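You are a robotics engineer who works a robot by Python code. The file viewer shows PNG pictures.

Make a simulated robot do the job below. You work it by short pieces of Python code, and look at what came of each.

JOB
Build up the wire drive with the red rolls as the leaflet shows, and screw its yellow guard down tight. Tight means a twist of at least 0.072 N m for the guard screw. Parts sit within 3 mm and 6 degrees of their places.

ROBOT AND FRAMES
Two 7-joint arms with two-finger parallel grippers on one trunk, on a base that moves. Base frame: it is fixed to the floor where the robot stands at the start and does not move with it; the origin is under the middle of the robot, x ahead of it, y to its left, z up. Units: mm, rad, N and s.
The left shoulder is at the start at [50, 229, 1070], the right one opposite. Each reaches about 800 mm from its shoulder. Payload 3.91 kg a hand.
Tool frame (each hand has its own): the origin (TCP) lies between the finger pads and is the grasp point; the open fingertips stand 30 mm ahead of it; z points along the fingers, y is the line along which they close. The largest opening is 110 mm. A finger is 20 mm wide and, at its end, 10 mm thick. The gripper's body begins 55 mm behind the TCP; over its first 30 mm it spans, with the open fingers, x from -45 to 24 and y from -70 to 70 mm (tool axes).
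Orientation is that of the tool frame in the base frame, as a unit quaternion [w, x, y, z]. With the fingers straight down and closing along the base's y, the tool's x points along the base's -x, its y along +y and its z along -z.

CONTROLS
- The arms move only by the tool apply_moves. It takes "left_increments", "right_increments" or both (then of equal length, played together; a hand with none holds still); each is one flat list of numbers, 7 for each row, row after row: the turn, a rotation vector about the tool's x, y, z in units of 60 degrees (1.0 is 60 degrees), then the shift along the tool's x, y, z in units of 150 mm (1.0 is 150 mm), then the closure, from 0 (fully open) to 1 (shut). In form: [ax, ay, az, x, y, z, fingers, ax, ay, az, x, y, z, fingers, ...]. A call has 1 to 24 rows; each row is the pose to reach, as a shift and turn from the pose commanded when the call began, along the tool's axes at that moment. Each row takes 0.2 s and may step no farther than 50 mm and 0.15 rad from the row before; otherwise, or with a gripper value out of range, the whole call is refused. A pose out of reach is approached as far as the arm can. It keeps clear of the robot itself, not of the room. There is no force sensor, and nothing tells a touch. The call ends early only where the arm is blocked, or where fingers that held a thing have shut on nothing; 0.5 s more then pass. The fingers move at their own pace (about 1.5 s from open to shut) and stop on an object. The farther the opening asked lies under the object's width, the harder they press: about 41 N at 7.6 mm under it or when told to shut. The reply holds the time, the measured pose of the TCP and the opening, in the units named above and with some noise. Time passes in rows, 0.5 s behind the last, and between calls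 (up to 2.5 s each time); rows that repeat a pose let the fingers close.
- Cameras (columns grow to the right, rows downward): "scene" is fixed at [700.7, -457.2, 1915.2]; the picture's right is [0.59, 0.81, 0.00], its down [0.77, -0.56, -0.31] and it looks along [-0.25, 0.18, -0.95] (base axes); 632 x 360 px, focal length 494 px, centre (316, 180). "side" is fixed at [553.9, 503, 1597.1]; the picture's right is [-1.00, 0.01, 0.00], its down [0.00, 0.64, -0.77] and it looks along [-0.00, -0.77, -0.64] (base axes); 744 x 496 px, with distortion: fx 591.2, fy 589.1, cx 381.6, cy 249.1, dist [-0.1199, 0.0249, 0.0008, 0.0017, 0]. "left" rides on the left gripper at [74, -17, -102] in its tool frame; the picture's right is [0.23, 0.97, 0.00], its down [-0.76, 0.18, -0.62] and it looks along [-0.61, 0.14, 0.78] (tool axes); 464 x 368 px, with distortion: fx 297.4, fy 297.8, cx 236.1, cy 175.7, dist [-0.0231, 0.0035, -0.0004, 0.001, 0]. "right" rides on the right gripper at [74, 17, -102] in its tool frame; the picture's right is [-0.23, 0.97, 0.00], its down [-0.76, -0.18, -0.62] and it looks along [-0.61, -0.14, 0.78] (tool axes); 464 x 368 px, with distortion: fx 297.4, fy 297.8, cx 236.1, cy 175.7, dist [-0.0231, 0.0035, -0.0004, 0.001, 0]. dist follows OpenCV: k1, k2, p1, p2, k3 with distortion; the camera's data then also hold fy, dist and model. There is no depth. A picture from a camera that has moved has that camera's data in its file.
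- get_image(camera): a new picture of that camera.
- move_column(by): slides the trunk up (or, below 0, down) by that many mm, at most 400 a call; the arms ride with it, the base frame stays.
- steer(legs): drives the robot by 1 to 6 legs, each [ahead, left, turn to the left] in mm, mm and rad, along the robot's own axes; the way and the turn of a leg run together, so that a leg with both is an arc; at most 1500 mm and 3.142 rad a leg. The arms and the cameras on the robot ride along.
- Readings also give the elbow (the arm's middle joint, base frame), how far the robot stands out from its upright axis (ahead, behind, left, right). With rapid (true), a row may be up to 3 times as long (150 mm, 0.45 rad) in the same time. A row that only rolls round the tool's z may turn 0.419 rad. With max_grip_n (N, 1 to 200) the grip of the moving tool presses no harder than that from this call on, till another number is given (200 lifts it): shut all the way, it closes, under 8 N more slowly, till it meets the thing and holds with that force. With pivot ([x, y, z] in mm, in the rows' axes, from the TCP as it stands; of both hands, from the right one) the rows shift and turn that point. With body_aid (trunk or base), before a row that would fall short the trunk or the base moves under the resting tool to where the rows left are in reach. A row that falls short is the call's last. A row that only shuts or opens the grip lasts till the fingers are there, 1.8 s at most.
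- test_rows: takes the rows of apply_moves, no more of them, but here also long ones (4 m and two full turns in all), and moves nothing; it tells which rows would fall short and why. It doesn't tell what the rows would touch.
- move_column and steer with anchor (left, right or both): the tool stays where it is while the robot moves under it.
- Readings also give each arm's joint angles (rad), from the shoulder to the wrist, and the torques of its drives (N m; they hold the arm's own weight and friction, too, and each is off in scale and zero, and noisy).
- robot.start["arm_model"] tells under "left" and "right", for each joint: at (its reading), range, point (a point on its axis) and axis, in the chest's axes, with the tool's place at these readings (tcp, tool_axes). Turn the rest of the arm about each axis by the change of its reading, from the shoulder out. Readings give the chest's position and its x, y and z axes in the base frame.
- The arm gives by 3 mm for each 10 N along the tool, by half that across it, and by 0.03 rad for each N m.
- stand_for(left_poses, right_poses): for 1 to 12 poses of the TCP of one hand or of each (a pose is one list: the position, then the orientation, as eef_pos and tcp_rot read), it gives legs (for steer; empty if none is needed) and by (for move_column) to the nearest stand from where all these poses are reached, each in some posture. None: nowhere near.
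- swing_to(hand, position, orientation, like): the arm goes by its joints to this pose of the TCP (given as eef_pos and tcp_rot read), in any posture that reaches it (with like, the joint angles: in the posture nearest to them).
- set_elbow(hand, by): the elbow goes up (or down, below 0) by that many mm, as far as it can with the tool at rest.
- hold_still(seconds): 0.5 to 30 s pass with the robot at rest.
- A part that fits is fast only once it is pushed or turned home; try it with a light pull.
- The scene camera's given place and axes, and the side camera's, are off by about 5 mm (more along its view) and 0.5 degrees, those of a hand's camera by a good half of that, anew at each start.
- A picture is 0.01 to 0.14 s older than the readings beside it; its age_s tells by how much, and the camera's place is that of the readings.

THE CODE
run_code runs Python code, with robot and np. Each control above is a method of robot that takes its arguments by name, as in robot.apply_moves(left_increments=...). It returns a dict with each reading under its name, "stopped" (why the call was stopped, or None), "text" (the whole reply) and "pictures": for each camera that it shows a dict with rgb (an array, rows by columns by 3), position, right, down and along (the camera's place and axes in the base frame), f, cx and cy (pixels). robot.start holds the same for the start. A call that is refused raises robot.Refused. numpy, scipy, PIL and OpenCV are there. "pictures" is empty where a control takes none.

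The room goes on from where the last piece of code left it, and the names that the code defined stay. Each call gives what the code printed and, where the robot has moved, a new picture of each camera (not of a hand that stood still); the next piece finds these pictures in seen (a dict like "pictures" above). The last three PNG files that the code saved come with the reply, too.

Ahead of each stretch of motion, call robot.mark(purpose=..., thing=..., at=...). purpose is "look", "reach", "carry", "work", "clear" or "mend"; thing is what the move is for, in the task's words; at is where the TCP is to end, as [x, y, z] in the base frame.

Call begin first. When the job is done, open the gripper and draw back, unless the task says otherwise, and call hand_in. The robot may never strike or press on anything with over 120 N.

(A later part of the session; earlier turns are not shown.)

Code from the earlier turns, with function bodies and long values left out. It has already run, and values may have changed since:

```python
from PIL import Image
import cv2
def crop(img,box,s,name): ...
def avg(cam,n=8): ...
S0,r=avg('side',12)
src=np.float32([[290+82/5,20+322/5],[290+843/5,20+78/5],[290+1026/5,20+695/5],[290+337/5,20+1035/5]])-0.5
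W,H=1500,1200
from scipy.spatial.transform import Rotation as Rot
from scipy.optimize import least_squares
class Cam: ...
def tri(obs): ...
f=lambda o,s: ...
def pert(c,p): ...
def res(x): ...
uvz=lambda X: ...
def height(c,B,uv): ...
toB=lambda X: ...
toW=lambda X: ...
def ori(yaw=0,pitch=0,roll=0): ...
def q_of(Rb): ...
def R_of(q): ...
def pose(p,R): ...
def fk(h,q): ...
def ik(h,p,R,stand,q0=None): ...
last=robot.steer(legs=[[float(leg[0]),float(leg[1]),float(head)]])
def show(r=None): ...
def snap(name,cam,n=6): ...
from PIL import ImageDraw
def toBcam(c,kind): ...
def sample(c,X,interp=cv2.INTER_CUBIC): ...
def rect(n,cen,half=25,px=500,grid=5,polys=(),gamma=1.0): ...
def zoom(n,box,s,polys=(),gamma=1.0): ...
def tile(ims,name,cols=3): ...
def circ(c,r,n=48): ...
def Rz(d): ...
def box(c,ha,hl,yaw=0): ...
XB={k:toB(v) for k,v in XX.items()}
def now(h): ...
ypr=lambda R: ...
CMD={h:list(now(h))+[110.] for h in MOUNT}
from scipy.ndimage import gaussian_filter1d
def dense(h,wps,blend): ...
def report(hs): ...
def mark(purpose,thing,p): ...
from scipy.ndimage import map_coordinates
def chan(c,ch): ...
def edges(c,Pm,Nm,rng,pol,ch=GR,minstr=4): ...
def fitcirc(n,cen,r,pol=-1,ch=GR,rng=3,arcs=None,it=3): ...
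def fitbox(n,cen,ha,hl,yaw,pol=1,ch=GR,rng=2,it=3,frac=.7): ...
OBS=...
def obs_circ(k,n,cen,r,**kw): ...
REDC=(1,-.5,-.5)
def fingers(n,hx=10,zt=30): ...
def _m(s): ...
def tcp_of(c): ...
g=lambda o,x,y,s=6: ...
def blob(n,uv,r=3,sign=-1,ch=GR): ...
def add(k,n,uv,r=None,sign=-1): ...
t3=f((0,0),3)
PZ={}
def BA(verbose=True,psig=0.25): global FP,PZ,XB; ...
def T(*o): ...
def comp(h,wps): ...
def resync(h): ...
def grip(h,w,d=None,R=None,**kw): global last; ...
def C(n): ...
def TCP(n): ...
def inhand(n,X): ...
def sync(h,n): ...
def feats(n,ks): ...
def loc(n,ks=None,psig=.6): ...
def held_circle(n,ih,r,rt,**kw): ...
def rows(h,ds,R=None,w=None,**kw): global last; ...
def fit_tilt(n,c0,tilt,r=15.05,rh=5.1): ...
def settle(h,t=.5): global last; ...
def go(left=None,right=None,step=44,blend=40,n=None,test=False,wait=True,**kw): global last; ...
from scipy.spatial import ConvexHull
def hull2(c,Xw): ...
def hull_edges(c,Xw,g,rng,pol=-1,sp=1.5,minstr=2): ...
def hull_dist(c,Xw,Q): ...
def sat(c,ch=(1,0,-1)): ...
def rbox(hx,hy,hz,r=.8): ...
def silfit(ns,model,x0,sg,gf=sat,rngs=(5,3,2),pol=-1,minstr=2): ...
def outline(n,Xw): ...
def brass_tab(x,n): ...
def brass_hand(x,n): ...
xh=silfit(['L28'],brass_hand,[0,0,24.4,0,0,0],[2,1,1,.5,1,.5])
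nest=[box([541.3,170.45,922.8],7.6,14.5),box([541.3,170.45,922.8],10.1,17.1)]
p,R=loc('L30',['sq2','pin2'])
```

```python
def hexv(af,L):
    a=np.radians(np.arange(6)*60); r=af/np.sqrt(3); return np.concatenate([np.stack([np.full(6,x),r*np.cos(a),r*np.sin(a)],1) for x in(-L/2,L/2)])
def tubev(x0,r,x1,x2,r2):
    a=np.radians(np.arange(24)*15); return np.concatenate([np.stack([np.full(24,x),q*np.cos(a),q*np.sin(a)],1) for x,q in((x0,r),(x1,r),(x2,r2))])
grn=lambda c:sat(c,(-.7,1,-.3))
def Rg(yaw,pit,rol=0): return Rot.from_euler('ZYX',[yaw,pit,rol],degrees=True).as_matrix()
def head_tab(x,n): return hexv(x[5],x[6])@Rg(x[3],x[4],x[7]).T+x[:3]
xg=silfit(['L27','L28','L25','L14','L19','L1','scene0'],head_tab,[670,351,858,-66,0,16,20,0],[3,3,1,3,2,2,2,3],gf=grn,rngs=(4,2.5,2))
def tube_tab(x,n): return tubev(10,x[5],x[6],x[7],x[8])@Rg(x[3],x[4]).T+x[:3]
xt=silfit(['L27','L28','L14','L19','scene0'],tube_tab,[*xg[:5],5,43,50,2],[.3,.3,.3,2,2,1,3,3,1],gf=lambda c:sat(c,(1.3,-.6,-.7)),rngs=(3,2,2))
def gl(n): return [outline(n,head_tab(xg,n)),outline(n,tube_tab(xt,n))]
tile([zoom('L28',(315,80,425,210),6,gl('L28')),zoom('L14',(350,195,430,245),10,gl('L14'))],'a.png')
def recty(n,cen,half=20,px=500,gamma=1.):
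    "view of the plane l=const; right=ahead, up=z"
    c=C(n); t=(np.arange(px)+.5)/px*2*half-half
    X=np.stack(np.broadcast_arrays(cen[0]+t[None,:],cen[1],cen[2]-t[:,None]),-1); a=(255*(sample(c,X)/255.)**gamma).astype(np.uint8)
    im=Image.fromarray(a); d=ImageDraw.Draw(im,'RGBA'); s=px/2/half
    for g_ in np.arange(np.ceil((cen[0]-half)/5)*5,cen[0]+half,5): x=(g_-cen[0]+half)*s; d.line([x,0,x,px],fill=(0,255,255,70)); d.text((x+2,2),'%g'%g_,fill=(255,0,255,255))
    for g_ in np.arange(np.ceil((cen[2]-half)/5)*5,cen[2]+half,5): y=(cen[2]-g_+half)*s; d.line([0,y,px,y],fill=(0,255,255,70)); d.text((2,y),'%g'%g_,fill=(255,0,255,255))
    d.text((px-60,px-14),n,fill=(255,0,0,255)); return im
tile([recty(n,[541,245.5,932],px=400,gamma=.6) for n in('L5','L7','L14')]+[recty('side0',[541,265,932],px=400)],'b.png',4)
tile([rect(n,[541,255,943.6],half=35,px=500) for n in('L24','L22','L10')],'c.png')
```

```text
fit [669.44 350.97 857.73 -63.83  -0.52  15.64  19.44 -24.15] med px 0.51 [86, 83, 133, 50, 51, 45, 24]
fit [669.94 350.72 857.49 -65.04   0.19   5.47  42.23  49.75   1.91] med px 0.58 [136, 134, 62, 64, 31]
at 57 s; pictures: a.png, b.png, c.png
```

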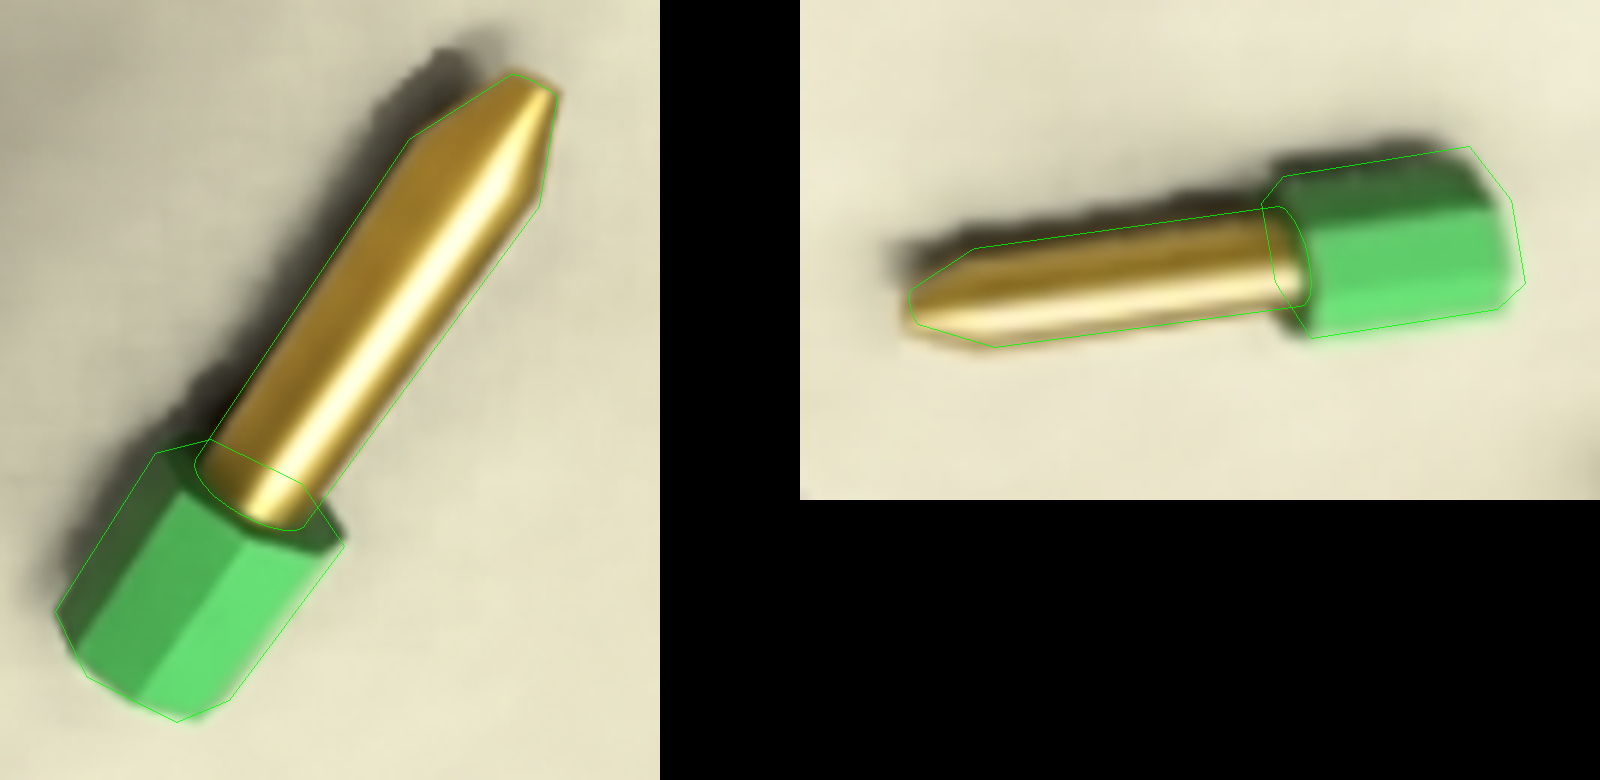

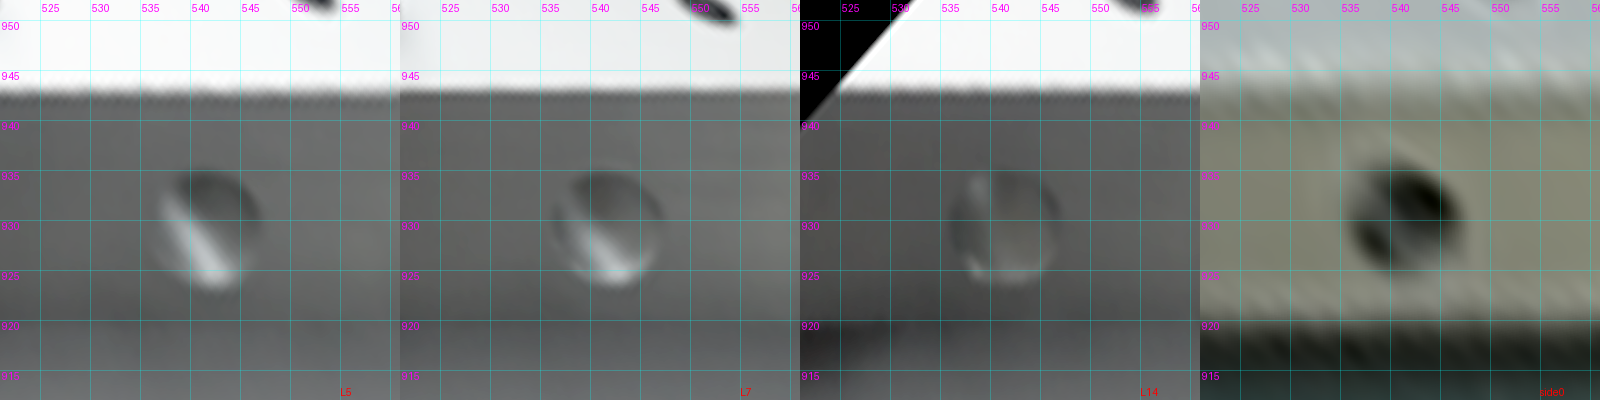

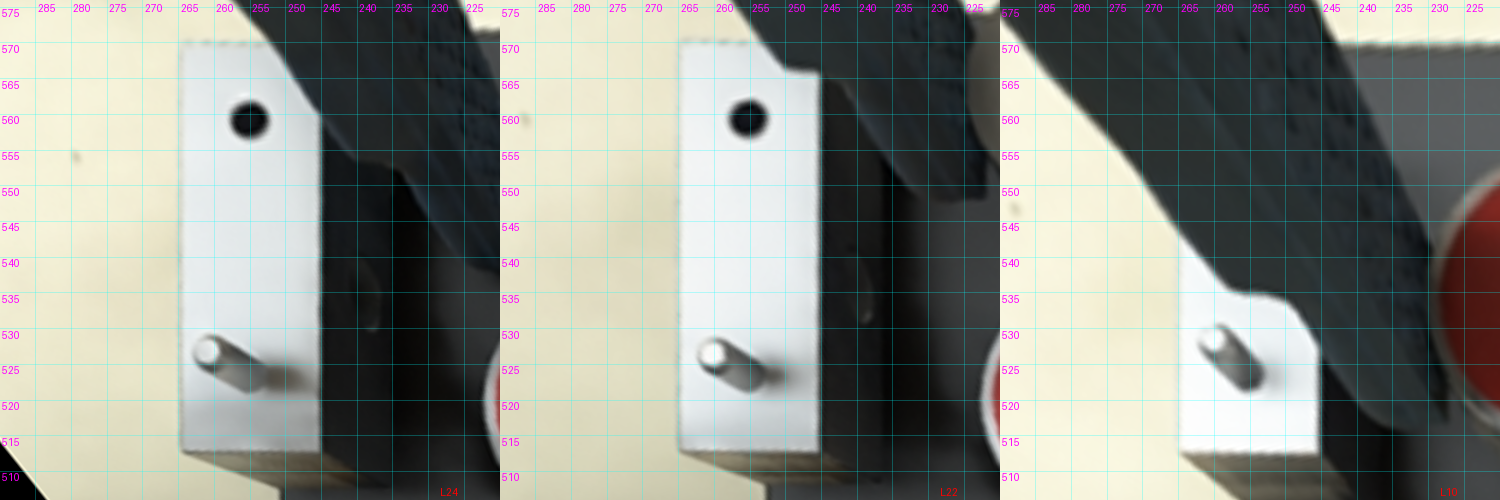

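```python
def octv(af,L):
    a=np.radians(np.arange(8)*45+22.5); r=af/2/np.cos(np.pi/8); return np.concatenate([np.stack([np.full(8,x),r*np.cos(a),r*np.sin(a)],1) for x in(-L/2,L/2)])
def head_tab(x,n): return octv(x[5],x[6])@Rg(x[3],x[4],x[7]).T+x[:3]
xg=silfit(['L27','L25','L14','L19','L1','L22'],head_tab,[670,351,858,-65,0,16,20,0],[3,3,1,3,2,2,2,3],gf=grn,rngs=(3,2.5,2))
mark('clear','brass wire guide',[541,170,995])
grip('left',24,d=[0,0,1.2])
p=CMD['left'][0]; g0=np.array([670.0,349.6,883.2])
mark('reach','inlet guide',g0)
w=[([p[0],p[1],1003],None,24),([610,280,998],ori(102),28),(g0+[0,0,50],ori(115.2),28),(g0+[0,0,22],None,28)]
go(w,blend=22)
snap('L31','left'); snap('scene2','scene'); snap('side2','side')
xg=silfit(['L31'],head_tab,[670,351,858,-65,0,16,20,0],[3,3,.5,3,.5,1,2,3],gf=grn,rngs=(5,3,2))
xt=silfit(['L31'],tube_tab,[*xg[:5],5,43,50,2],[.3,.3,.3,2,.5,1,3,3,1],gf=lambda c:sat(c,(1.3,-.6,-.7)),rngs=(4,2,2))
tile([zoom('L31',(170,0,330,190),4,gl('L31')),zoom('side2',(350,200,480,310),6)],'a.png')
```

```text
fit [669.33 350.97 857.72 -63.34  -1.26  16.5   19.28  -3.96] med px 0.59 [83, 133, 50, 53, 46, 50]
left cmd [541.31 170.33 954.26] read [542.24 170.56 954.1 ] cam [539.45 171.15 953.02] ypr [90.1  -0.14  0.  ] w 24.0 t 57.8
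   q [ 1.88  0.17 -1.71  1.54 -1.27  1.49 -0.24] tq [13.56  1.32  7.42 -1.78  0.01 -0.24 -0.02]
left cmd [670.  349.6 905.2] read [669.72 349.82 906.3 ] cam [668.23 349.36 906.19] ypr [115.14   0.2   -0.23] w 27.0 t 60.5
   q [ 1.77  0.44 -1.82  1.24 -1.35  1.47 -0.38] tq [16.75  0.03  7.1  -1.56  0.06 -0.14 -0.05]
fit [668.03 349.68 858.   -64.92  -0.12  15.97  19.73   0.09] med px 0.11 [82]
fit [668.66 350.18 858.01 -65.04  -0.25   5.05  42.33  50.22   1.8 ] med px 0.24 [134]
at 61 s; pictures: scene, left, side, a.png
```

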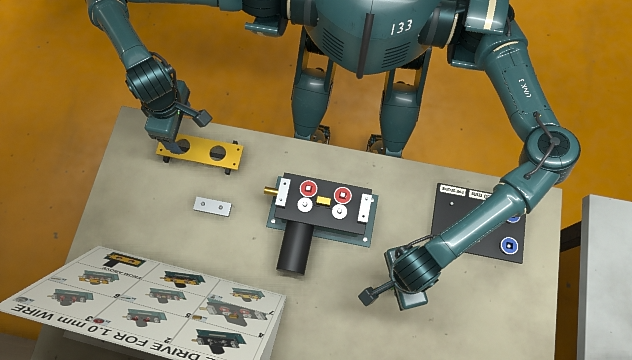

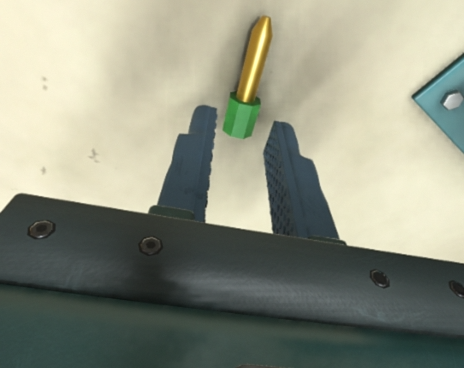

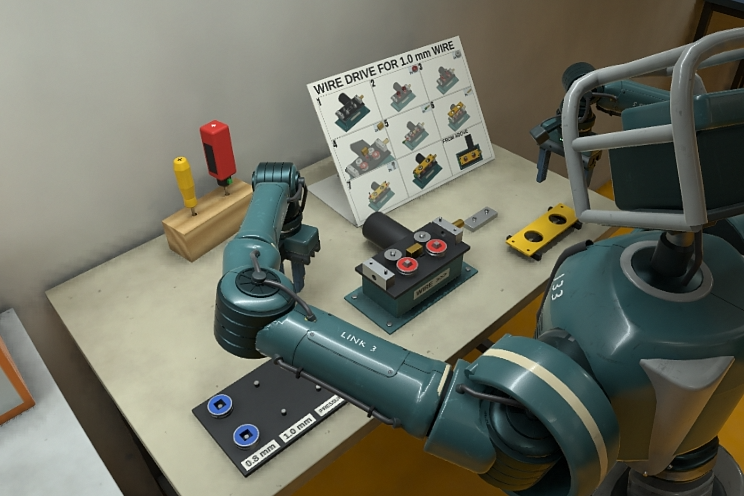

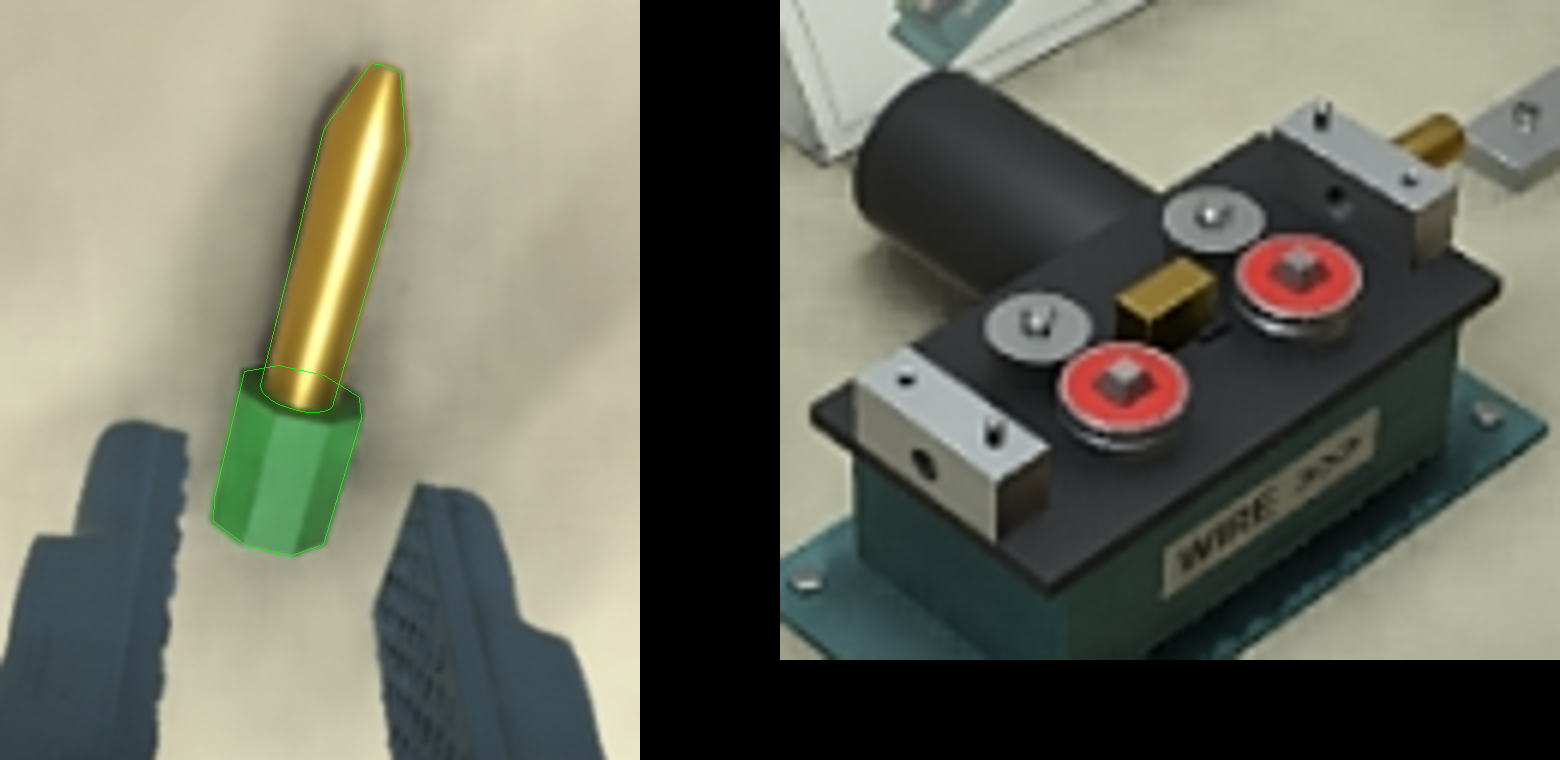

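```python
p=CMD['left'][0]; g0=p+[-.9,2.3,-23.6]
mark('reach','inlet guide',g0)
go([(g0,None,None)],step=20,wait=False)
grip('left',7)
settle('left')
snap('L32','left')
tubec=lambda c:sat(c,(1.3,-.6,-.7))
xt=silfit(['L32'],tube_tab,[*TCP('L32')[0][:2]+[.85,-1.8],858,-65,0,5,42.3,50.1,1.9],[3,3,.1,2,.2,.3,.3,.3,.3],gf=tubec,rngs=(5,3,2))
p,R=TCP('L32'); print('head in hand',R.T@(xt[:3]-p),'axis',R.T@Rg(xt[3],xt[4])[:,0]*57.3)
zoom('L32',(170,10,330,200),5,[outline('L32',tube_tab(xt,0)),outline('L32',head_tab([*xt[:5],16,20,0],0))]).save('a.png')
```

```text
left cmd [669.1 351.9 881.6] read [670.98 352.06 882.3 ] cam [669.02 352.83 883.32] ypr [115.04   0.37  -0.19] w 27.0 t 61.5
   q [ 1.73  0.44 -1.84  1.24 -1.38  1.44 -0.38] tq [16.04 -0.84  7.11 -1.79  0.06 -0.15 -0.08]
left cmd [669.1 351.9 881.6] read [670.98 351.92 882.3 ] cam [668.95 352.74 883.32] ypr [115.03   0.36  -0.18] w 15.3 t 62.3
   q [ 1.73  0.44 -1.84  1.24 -1.38  1.44 -0.38] tq [16.39 -0.35  7.   -1.8   0.02 -0.14 -0.05]
left cmd [669.1 351.9 881.6] read [670.98 351.92 882.3 ] cam [668.95 352.74 883.31] ypr [115.03   0.36  -0.18] w 15.3 t 62.8
   q [ 1.73  0.44 -1.84  1.24 -1.38  1.44 -0.38] tq [16.45 -0.37  7.   -1.61  0.03 -0.16 -0.04]
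fit [670.25 351.36 858.   -65.44  -0.01   5.2   42.12  50.29   1.86] med px 0.31 [154]
head in hand [ 1.96 -0.52 25.3 ] axis [57.3   0.47 -0.37]
at 63 s; pictures: scene, left, side, a.png
```

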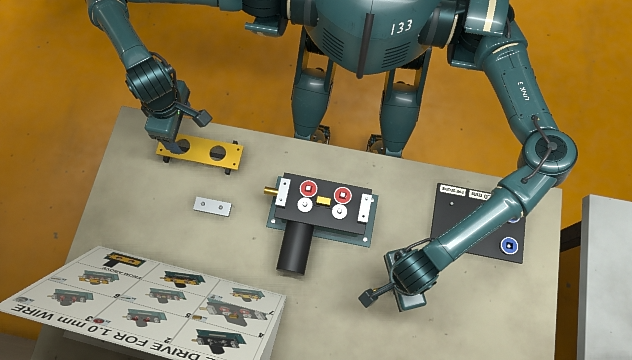

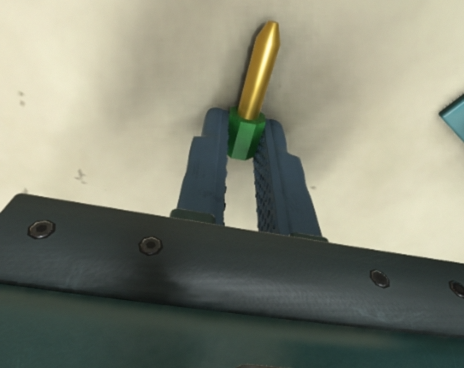

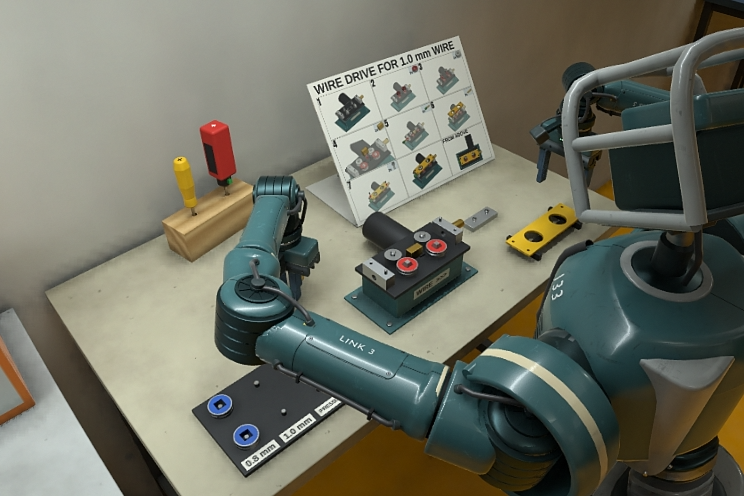

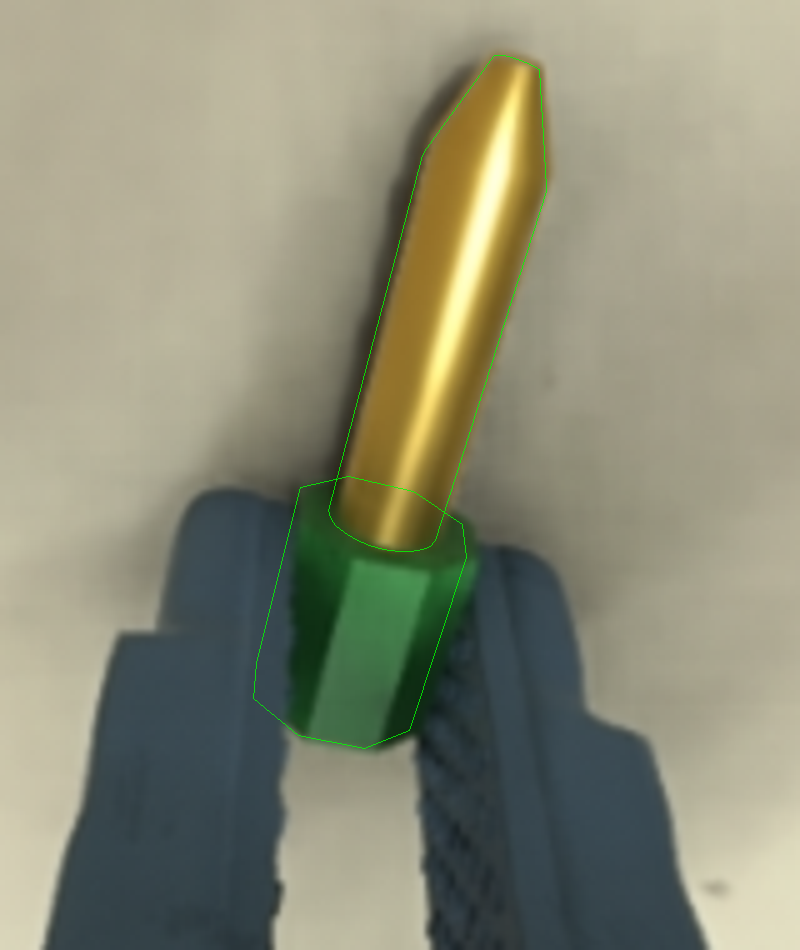

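```python
p=CMD['left'][0]; tg=np.array([541.4,318.5,954.])
mark('carry','inlet guide',tg)
go([(p+[0,0,35],None,None),(tg+[0,25,0],ori(90.1),None),(tg,None,None)],blend=20,step=35)
snap('L33','left'); snap('side3','side'); snap('scene3','scene')
def guide(n,ih=(2,0,24.6)):
    p,R=TCP(n); return [(octv(16,20)+ih)@R.T+p,(tubev(10,5,42.2,50.1,1.9)+ih)@R.T+p]
t=np.linspace(0,2*np.pi,37); bore=np.stack([541.4+5.3*np.cos(t),264.9+0*t,929.7+5.3*np.sin(t)],1)
blk=[box([541.4,255,943.5],28.6,9.9),bore,box([541.4,170.4,853.5],58.8,114.2)]
tile([zoom('L33',(0,0,464,260),3,[outline('L33',q) for q in guide('L33')]+blk+[XB[k] for k in('k2','trBR','trFR','boltFL')])],'a.png')
zoom('side3',(320,240,400,310),10,[outline('side3',q) for q in guide('L33')]+blk).save('b.png')
```

```text
left cmd [541.4 318.5 954. ] read [542.32 318.16 954.6 ] cam [541.13 319.15 954.54] ypr [89.98  0.08 -0.21] w 15.3 t 65.4
   q [ 1.9   0.61 -1.75  1.82 -1.31  1.52 -0.41] tq [13.66 -1.15  7.54 -2.04  0.05 -0.16 -0.03]
at 65 s; pictures: scene, left, side, a.png, b.png
```

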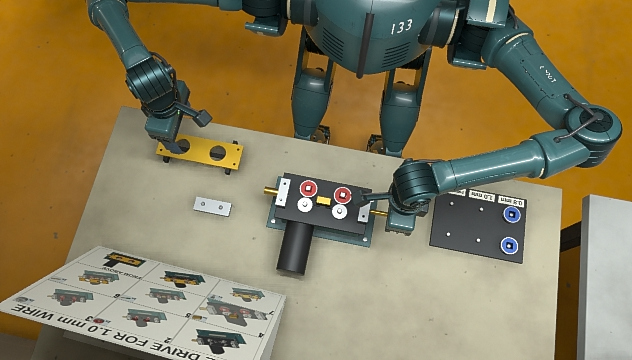

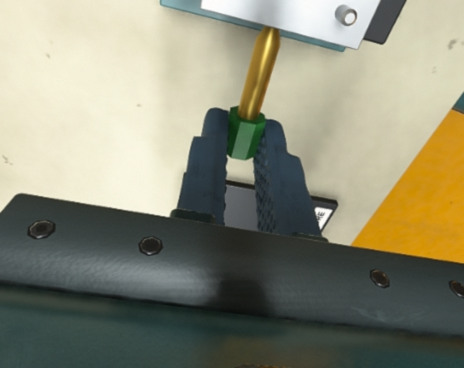

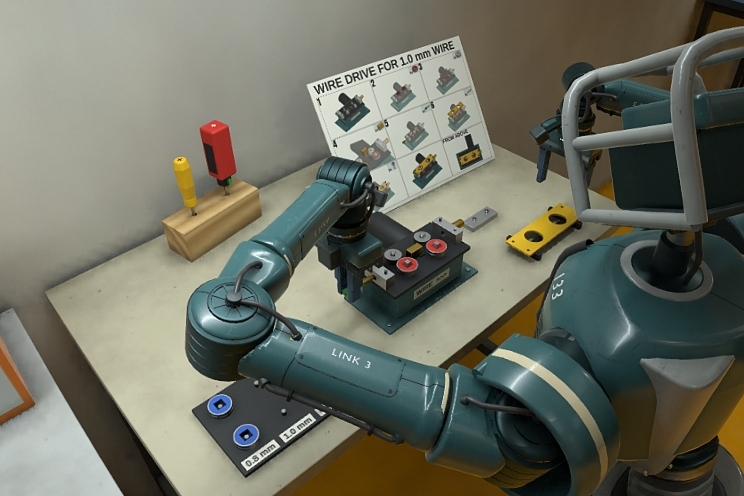

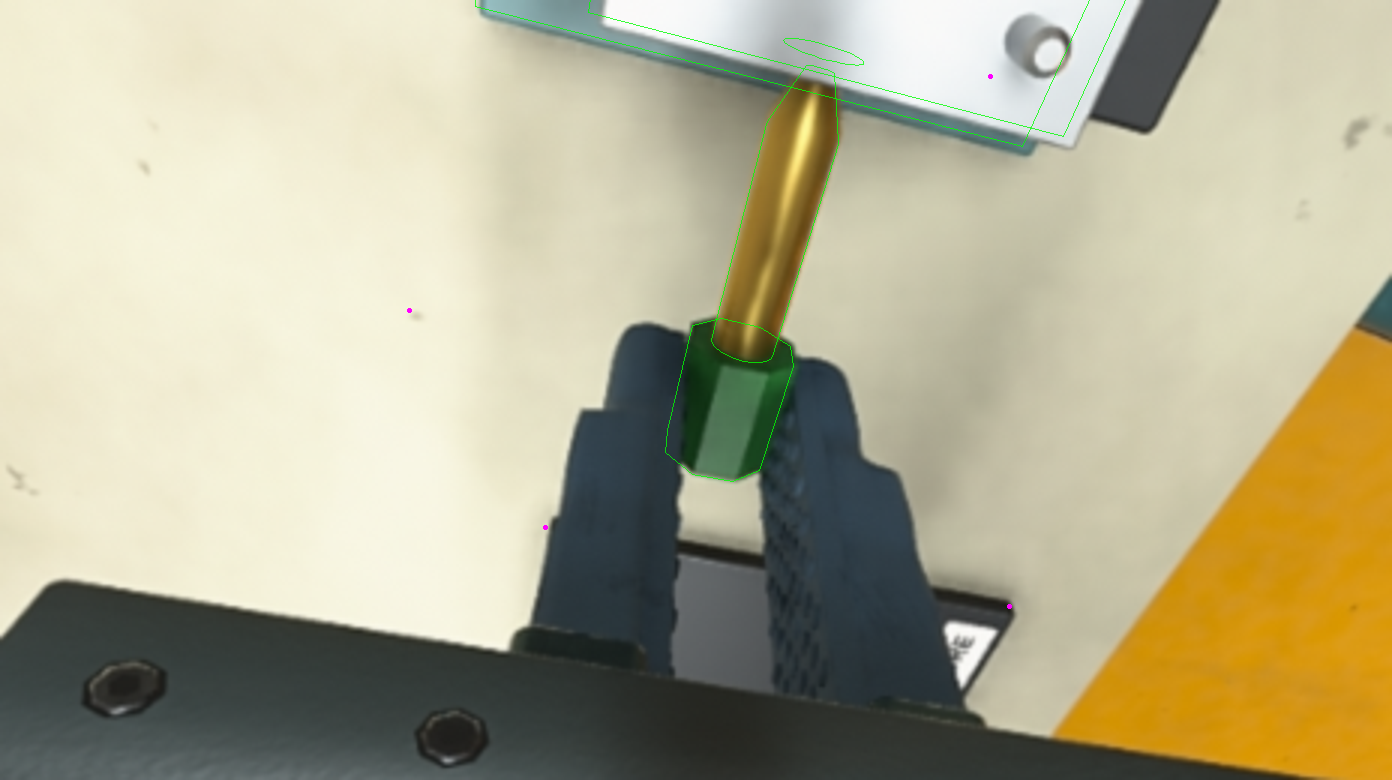

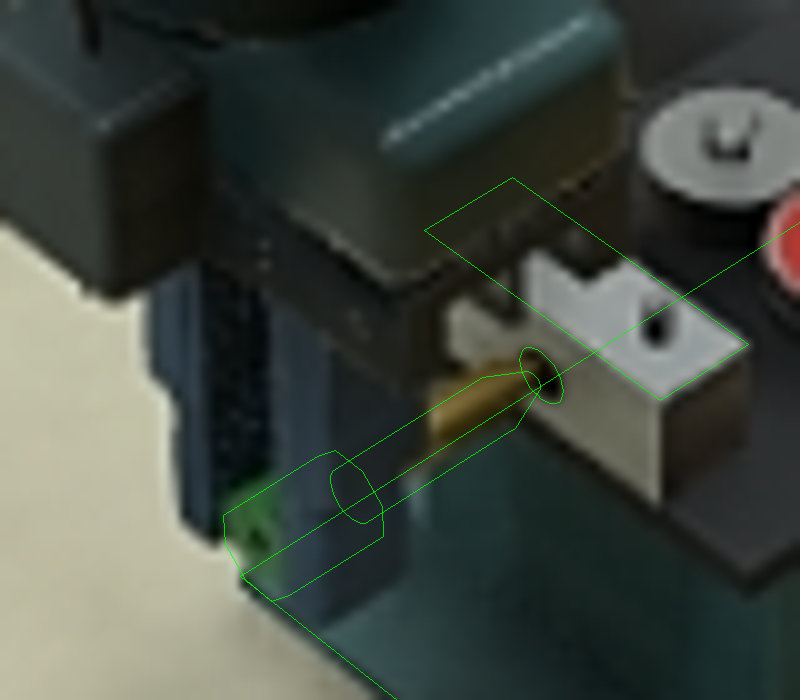

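```python
add('dow1','L33',t3(1049,54),5,1); add('k2','L33',t3(416,316),3.5)
for k,X,uv in (('iFL',[512.8,264.7,943.5],t3(1075,148)),('iBL',[570.1,264.8,943.5],t3(601,24))):
    add(k,'L33',uv); add(k,'L24',C('L24').proj(X)); add(k,'L22',C('L22').proj(np.array(X)+[0,.1,0]))
add('baseBL','L33',t3(481,16)); add('baseFL','L33',t3(1031,155))
add('dow1','L22',C('L22').proj([526.3,260.2,943.6]))
BA(verbose=False,psig=.6)
for k in ('sq1','sq2','pin1','pin2','inhole','outhole','iFL','iBL','dow1','dow2','k1'): print(k,XB[k])
p,R=TCP('L33'); print(p,ypr(R),'tip',p+R@[52,0,24.6],'head',p+R@[2,0,24.6])
print([(k,(C('L33').proj(XB[k])-OBS[k]['L33']).round(1)) for k in OBS if 'L33' in OBS[k]])
```

```text
side [ 1.73  0.3  -0.13 -1.06 -1.4   0.6 ]
scene [ 1.99 -0.18  2.2  -7.16  3.38 -3.83]
left [-2.05 -0.46  0.09 -0.05 -3.6  -0.85]
right [-0.88 -1.41 -0.44 -1.06 -2.8  -1.36]
fingers [ 9.64 29.86  0.89  0.13] 0.6706917798819063
sq1 [521.98 206.37 942.03]
sq2 [521.91 134.47 942.11]
pin1 [556.54 206.39 941.42]
pin2 [556.17 134.44 942.08]
inhole [558.9  255.22 943.86]
outhole [522.76  85.63 944.13]
iFL [512.25 264.69 944.14]
iBL [569.39 264.68 944.23]
dow1 [522.94 255.3  952.98]
dow2 [559.79  85.2  951.6 ]
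k1 [420.45  60.84 850.44]
[542.02 318.61 953.86] [89.96  0.03 -0.31] tip [542.12 266.63 929.23] head [542.16 316.63 929.26]
[('baseFL', array([-0.1, -0.1])), ('baseBL', array([ 0.2, -0.1])), ('k2', array([-0.2,  0.1])), ('dow1', array([0. , 0.1])), ('iFL', array([-0.1, -0.2])), ('iBL', array([0., 0.]))]
at 65 s; pictures: none, as the robot has not moved
```

```python
sync('left','L33')
mark('carry','inlet guide',[540.8,276.5,954.8])
rows('left',[[-1.25,u,.9] for u in (-1.5,-5,-10,-16,-22)],R=ori(90.05))
snap('L34','left'); add('dow1','L34',C('L34').proj(XB['dow1']),6,1); p,R=loc('L34',['inhole','k2'])
if abs(p[1]-CMD['left'][0][1])<1.5:
    rows('left',[[0,u,0] for u in (-6,-13,-18,-21.5)])
    snap('L35','left'); add('dow1','L35',C('L35').proj(XB['dow1']),6,1); p,R=loc('L35',['inhole','k2'])
    zoom('L35',(100,0,420,200),4,[outline('L35',q) for q in guide('L35')]).save('a.png')
```

```text
left cmd [540.77 296.61 954.76] read [542.09 295.44 953.9 ] cam [540.15 297.44 954.27] ypr [90.07  0.02  0.13] w 15.3 t 66.6
   q [ 1.91  0.54 -1.76  1.79 -1.28  1.5  -0.37] tq [13.13 -0.31  7.97 -1.69  0.33 -0.23 -0.12]
   inhole [-0.25  0.    0.  ] (np.float64(2.89), 0.02)
L34 tcp [540.4  297.64 952.92] [90.18  0.08  0.03] res 0.7462087380398827
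left cmd [540.77 275.11 954.76] read [541.03 278.14 953.4 ] cam [539.57 278.88 953.63] ypr [90.07  0.34  0.29] w 15.3 t 67.7
   q [ 1.91  0.48 -1.75  1.76 -1.28  1.51 -0.34] tq [13.47 -3.6   9.69 -1.54  0.88 -1.94  0.04]
   inhole [-0.9   0.38  0.  ] (np.float64(2.78), 0.03)
L35 tcp [540.86 281.19 947.63] [90.14  0.58 -0.18] res 3.9217195540003047
at 68 s; pictures: scene, left, side, a.png
```

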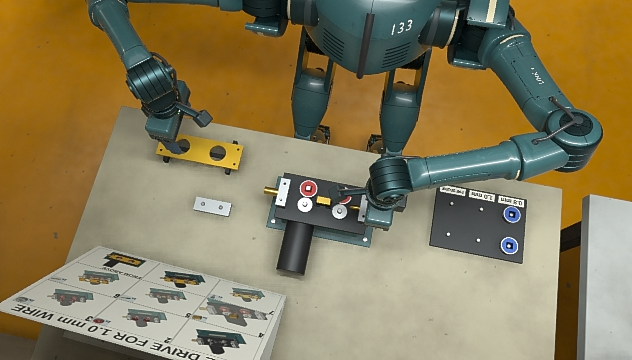

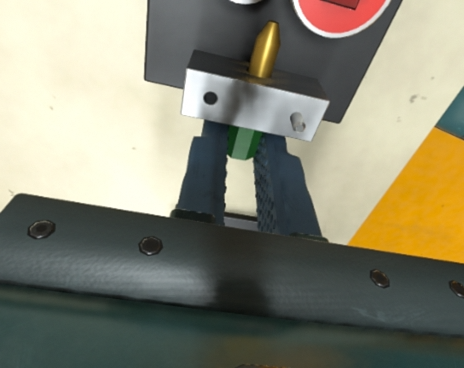

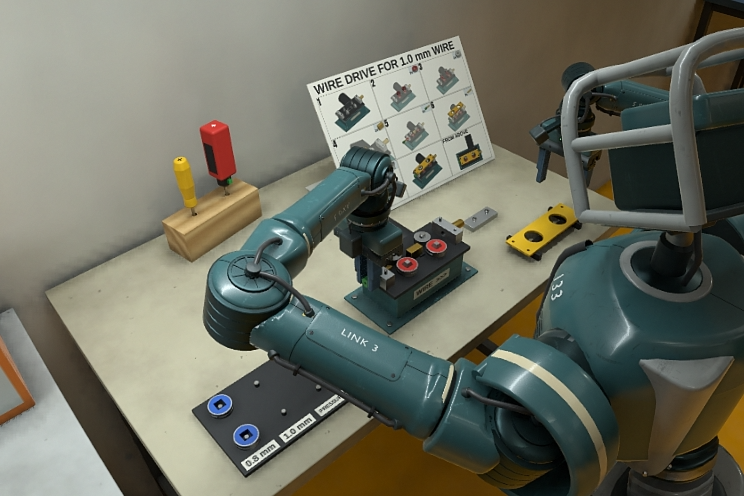

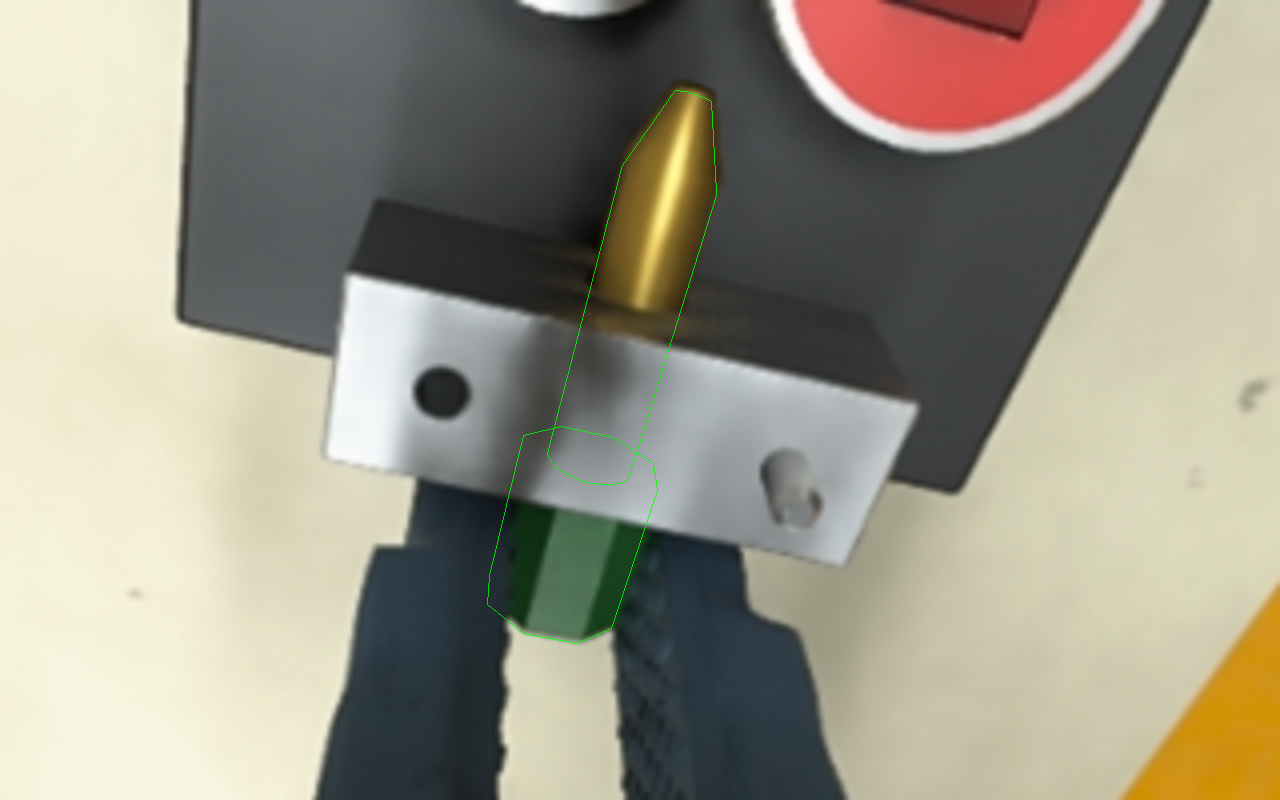

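```python
del OBS['dow1']['L35'],OBS['dow1']['L34']; PZ.pop('L35')
z=f((100,0),4)
def blockloc(n):
    o=fitbox(n,[540.85,255,944.1],28.6,9.9,0,pol=0,rng=2.2,frac=.85); print('block',o)
    b=box(o[0],o[1][0],o[1][1],o[1][2]); add('iBL',n,C(n).proj(b[0])); add('iFL',n,C(n).proj(b[3]))
    p,R=loc(n,['inhole','k2'])
    xt=silfit([n],lambda x,n:tubev(32,5,42.2,50.1,1.9)@Rg(x[3],x[4]).T+x[:3],[*(p+R@[2,0,24.6])[:2],930.1,-90,0],[2,2,.1,.5,.2],gf=tubec,rngs=(3,2,1.5))
    print('head face at',xt[1]-10,'gap',xt[1]-10-264.7); return p,R
p,R=blockloc('L35')
tile([rect('L35',[541,258,930.1],half=38,px=700),rect('L35',[541,258,938.1],half=38,px=700)],'a.png')
```

```text
block (array([540.  , 255.54, 944.1 ]), array([28.43,  9.75, -0.12]), 0.06)
   inhole [-0.9   0.38  0.  ] (np.float64(2.78), 0.03)
L35 tcp [540.41 278.19 953.99] [90.11  0.3   0.23] res 0.25399836111535024
fit [541.14 273.08 930.13 -88.74 -11.39] med px 0.33 [94]
head face at 263.08129432244476 gap -1.6187056775552264
at 68 s; pictures: a.png
```

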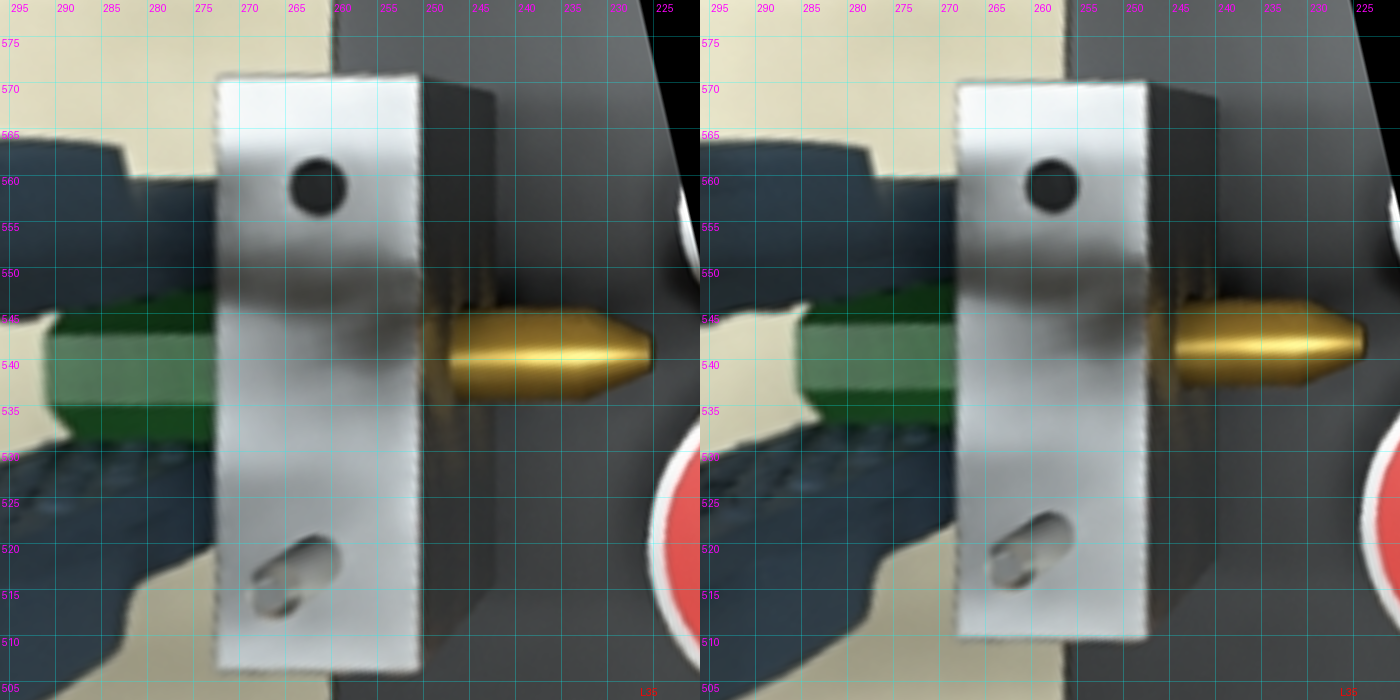

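```python
mark('work','inlet guide',[540.8,276,954.5])
rows('left',[[0,-2,-.3],[0,-4,-.5]])
snap('L36','left')
def blockloc(n):
    o=fitbox(n,[540.85,255,944.1],28.6,9.9,0,pol=0,rng=2.2,frac=.85); print('block',o)
    b=box(o[0],o[1][0],o[1][1],o[1][2]); add('iBL',n,C(n).proj(b[0])); add('iFL',n,C(n).proj(b[3]))
    return loc(n,['inhole','k2'])
p,R=blockloc('L36')
tile([rect('L36',[541,258,930.1],half=38,px=700),rect('L36',[541,258,938.1],half=38,px=700)],'a.png')
```

```text
left cmd [540.77 271.11 954.26] read [541.11 277.93 953.4 ] cam [540.85 278.1  954.74] ypr [89.95  0.85  0.45] w 15.3 t 68.3
   q [ 1.91  0.48 -1.75  1.75 -1.28  1.51 -0.34] tq [12.65 -5.38 10.56 -1.69  1.01 -3.55  0.08]
block (array([540.97, 255.43, 944.1 ]), array([28.68,  9.86, -0.25]), 0.06)
   inhole [0.22 0.21 0.  ] (np.float64(2.8), 0.03)
L36 tcp [540.58 277.85 954.38] [90.03  0.73  0.44] res 0.4166083890118273
at 68 s; pictures: scene, side, a.png
```

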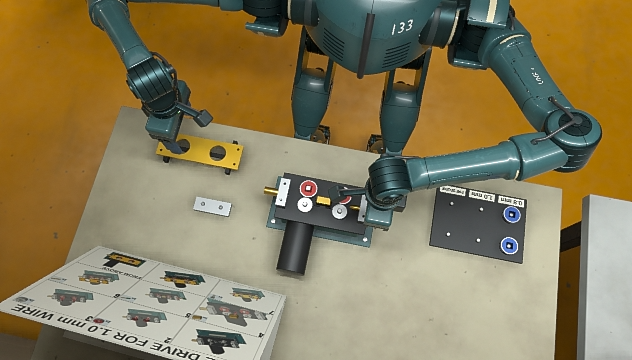

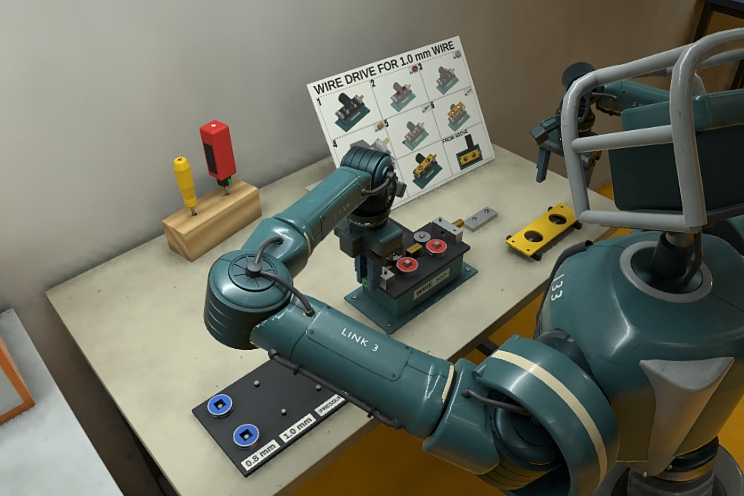

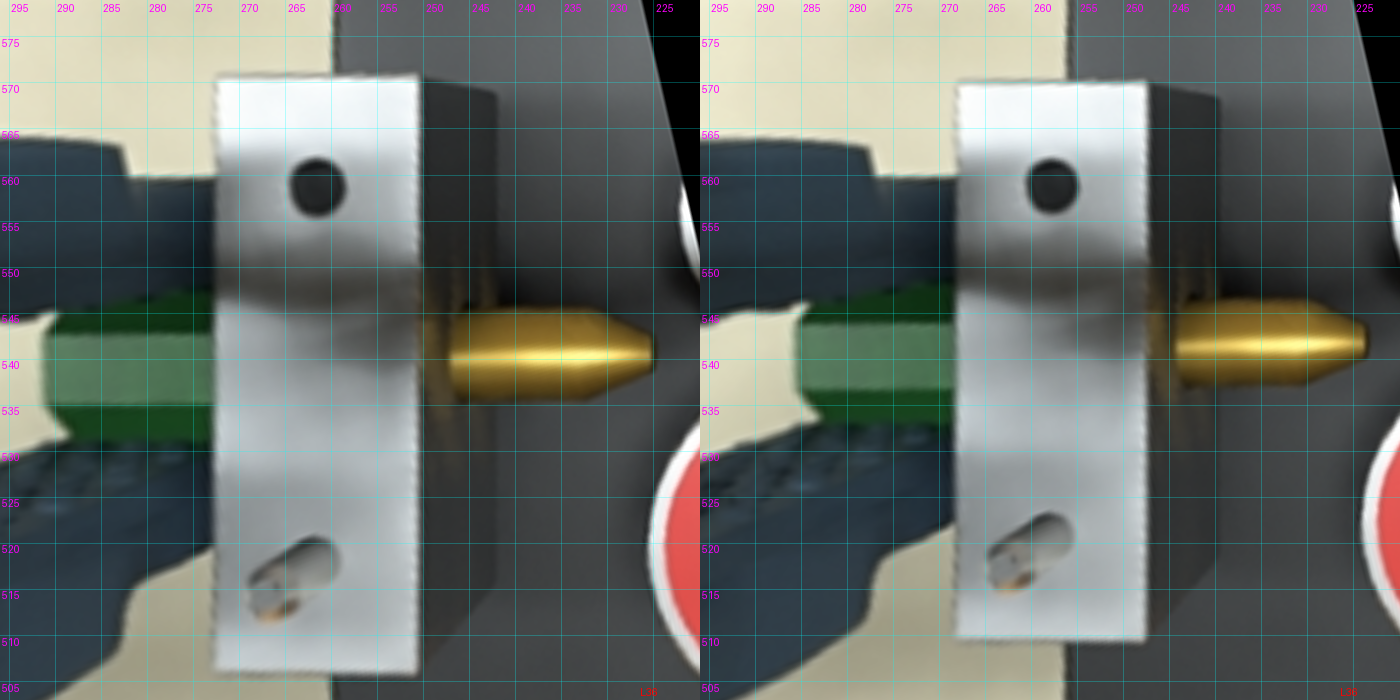

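```python
rows('left',[[0,5,0],[0,8.9,0]])
settle('left')
snap('L37','left'); p,R=blockloc('L37')
tile([rect('L37',[541,258,930.1],half=38,px=600)],'a.png')
```

```text
left cmd [540.77 280.01 954.26] read [542.25 279.74 954.3 ] cam [540.7  278.75 953.36] ypr [90.06 -0.08  0.21] w 15.3 t 69.2
   q [ 1.9   0.5  -1.75  1.77 -1.28  1.5  -0.35] tq [13.07 -0.14  7.38 -1.55  0.15 -0.05 -0.1 ]
left cmd [540.77 280.01 954.26] read [542.15 280.37 954.2 ] cam [540.66 279.35 953.29] ypr [90.08 -0.05  0.21] w 15.3 t 69.7
   q [ 1.9   0.5  -1.75  1.77 -1.28  1.5  -0.35] tq [13.68  0.06  7.36 -1.79  0.23 -0.01 -0.06]
block (array([541.09, 254.54, 944.1 ]), array([28.4 ,  9.76, -0.07]), 0.08)
   inhole [ 0.14 -0.59  0.  ] (np.float64(2.8), 0.02)
L37 tcp [540.5  279.53 953.86] [90.1  -0.07  0.19] res 0.3406485598909512
at 70 s; pictures: scene, side, a.png
```

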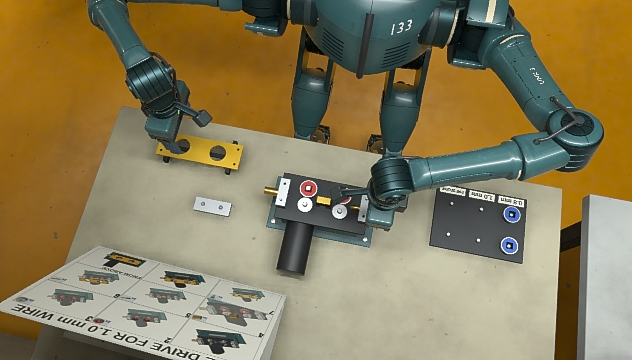

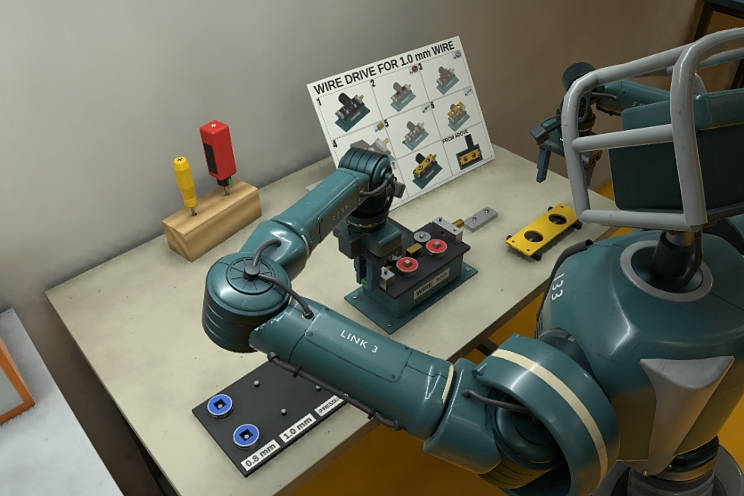

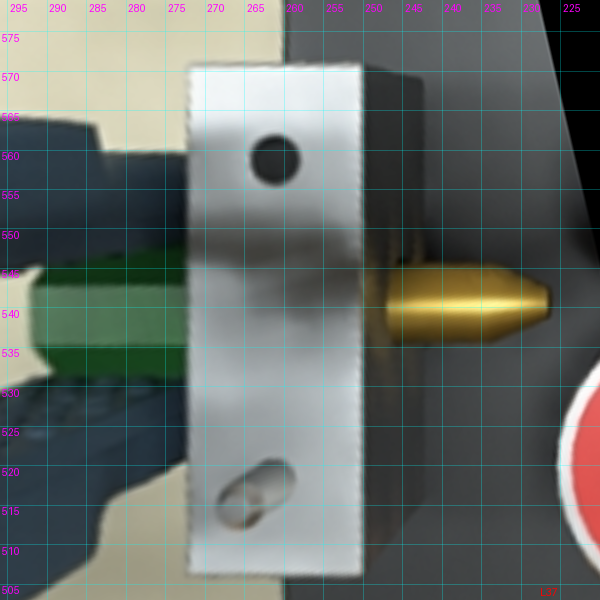

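```python
rows('left',[[0,-4,0],[0,-9,0],[0,-14.5,0]])
snap('L38','left'); p,R=blockloc('L38')
rows('left',[[0,8,0],[0,14.5,0]])
settle('left')
snap('L39','left'); p,R=blockloc('L39')
tile([rect(n,[541,258,930.1],half=38,px=600) for n in('L38','L39')],'a.png')
w=cv2.warpPerspective(S0['rgb'],np.diag([2,2,1.])@np.array([[1,0,-500],[0,1,-460],[0,0,1.]])@cv2.getPerspectiveTransform(src,np.float32([[0,0],[W,0],[W,H],[0,H]])),(1040,760),flags=cv2.INTER_LANCZOS4); Image.fromarray(w).save('b.png')
```

```text
left cmd [540.77 265.51 954.26] read [540.96 278.2  954.  ] cam [540.66 276.77 953.12] ypr [90.45  1.66  0.43] w 15.3 t 70.5
   q [ 1.91  0.46 -1.75  1.75 -1.28  1.53 -0.33] tq [13.51 -8.11 13.03 -0.62  1.8  -5.63  0.03]
block (array([541.03, 253.66, 944.1 ]), array([28.27,  9.77,  0.01]), 0.07)
   inhole [ 0.   -1.44  0.  ] (np.float64(2.75), 0.03)
L38 tcp [540.67 277.57 954.03] [90.42  1.54  0.44] res 0.6223267372261034
left cmd [540.77 280.01 954.26] read [540.86 278.84 954.  ] cam [539.93 277.62 953.48] ypr [90.06  0.22  0.32] w 15.3 t 71.4
   q [ 1.9   0.49 -1.74  1.76 -1.28  1.51 -0.34] tq [14.61  0.11  7.96 -2.02  0.05 -0.05 -0.04]
left cmd [540.77 280.01 954.26] read [541.87 278.31 953.8 ] cam [539.94 278.18 953.53] ypr [90.11  0.26  0.3 ] w 15.3 t 71.9
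   q [ 1.9   0.49 -1.74  1.76 -1.28  1.51 -0.34] tq [14.6  -0.01  7.99 -2.34  0.02 -0.06 -0.03]
block (array([540.28, 254.22, 944.1 ]), array([28.4 ,  9.76, -0.09]), 0.08)
   inhole [-0.67 -0.88  0.  ] (np.float64(2.79), 0.03)
L39 tcp [540.57 278.67 954.09] [90.11  0.25  0.26] res 0.28929447301663913
at 72 s; pictures: scene, side, a.png, b.png
```

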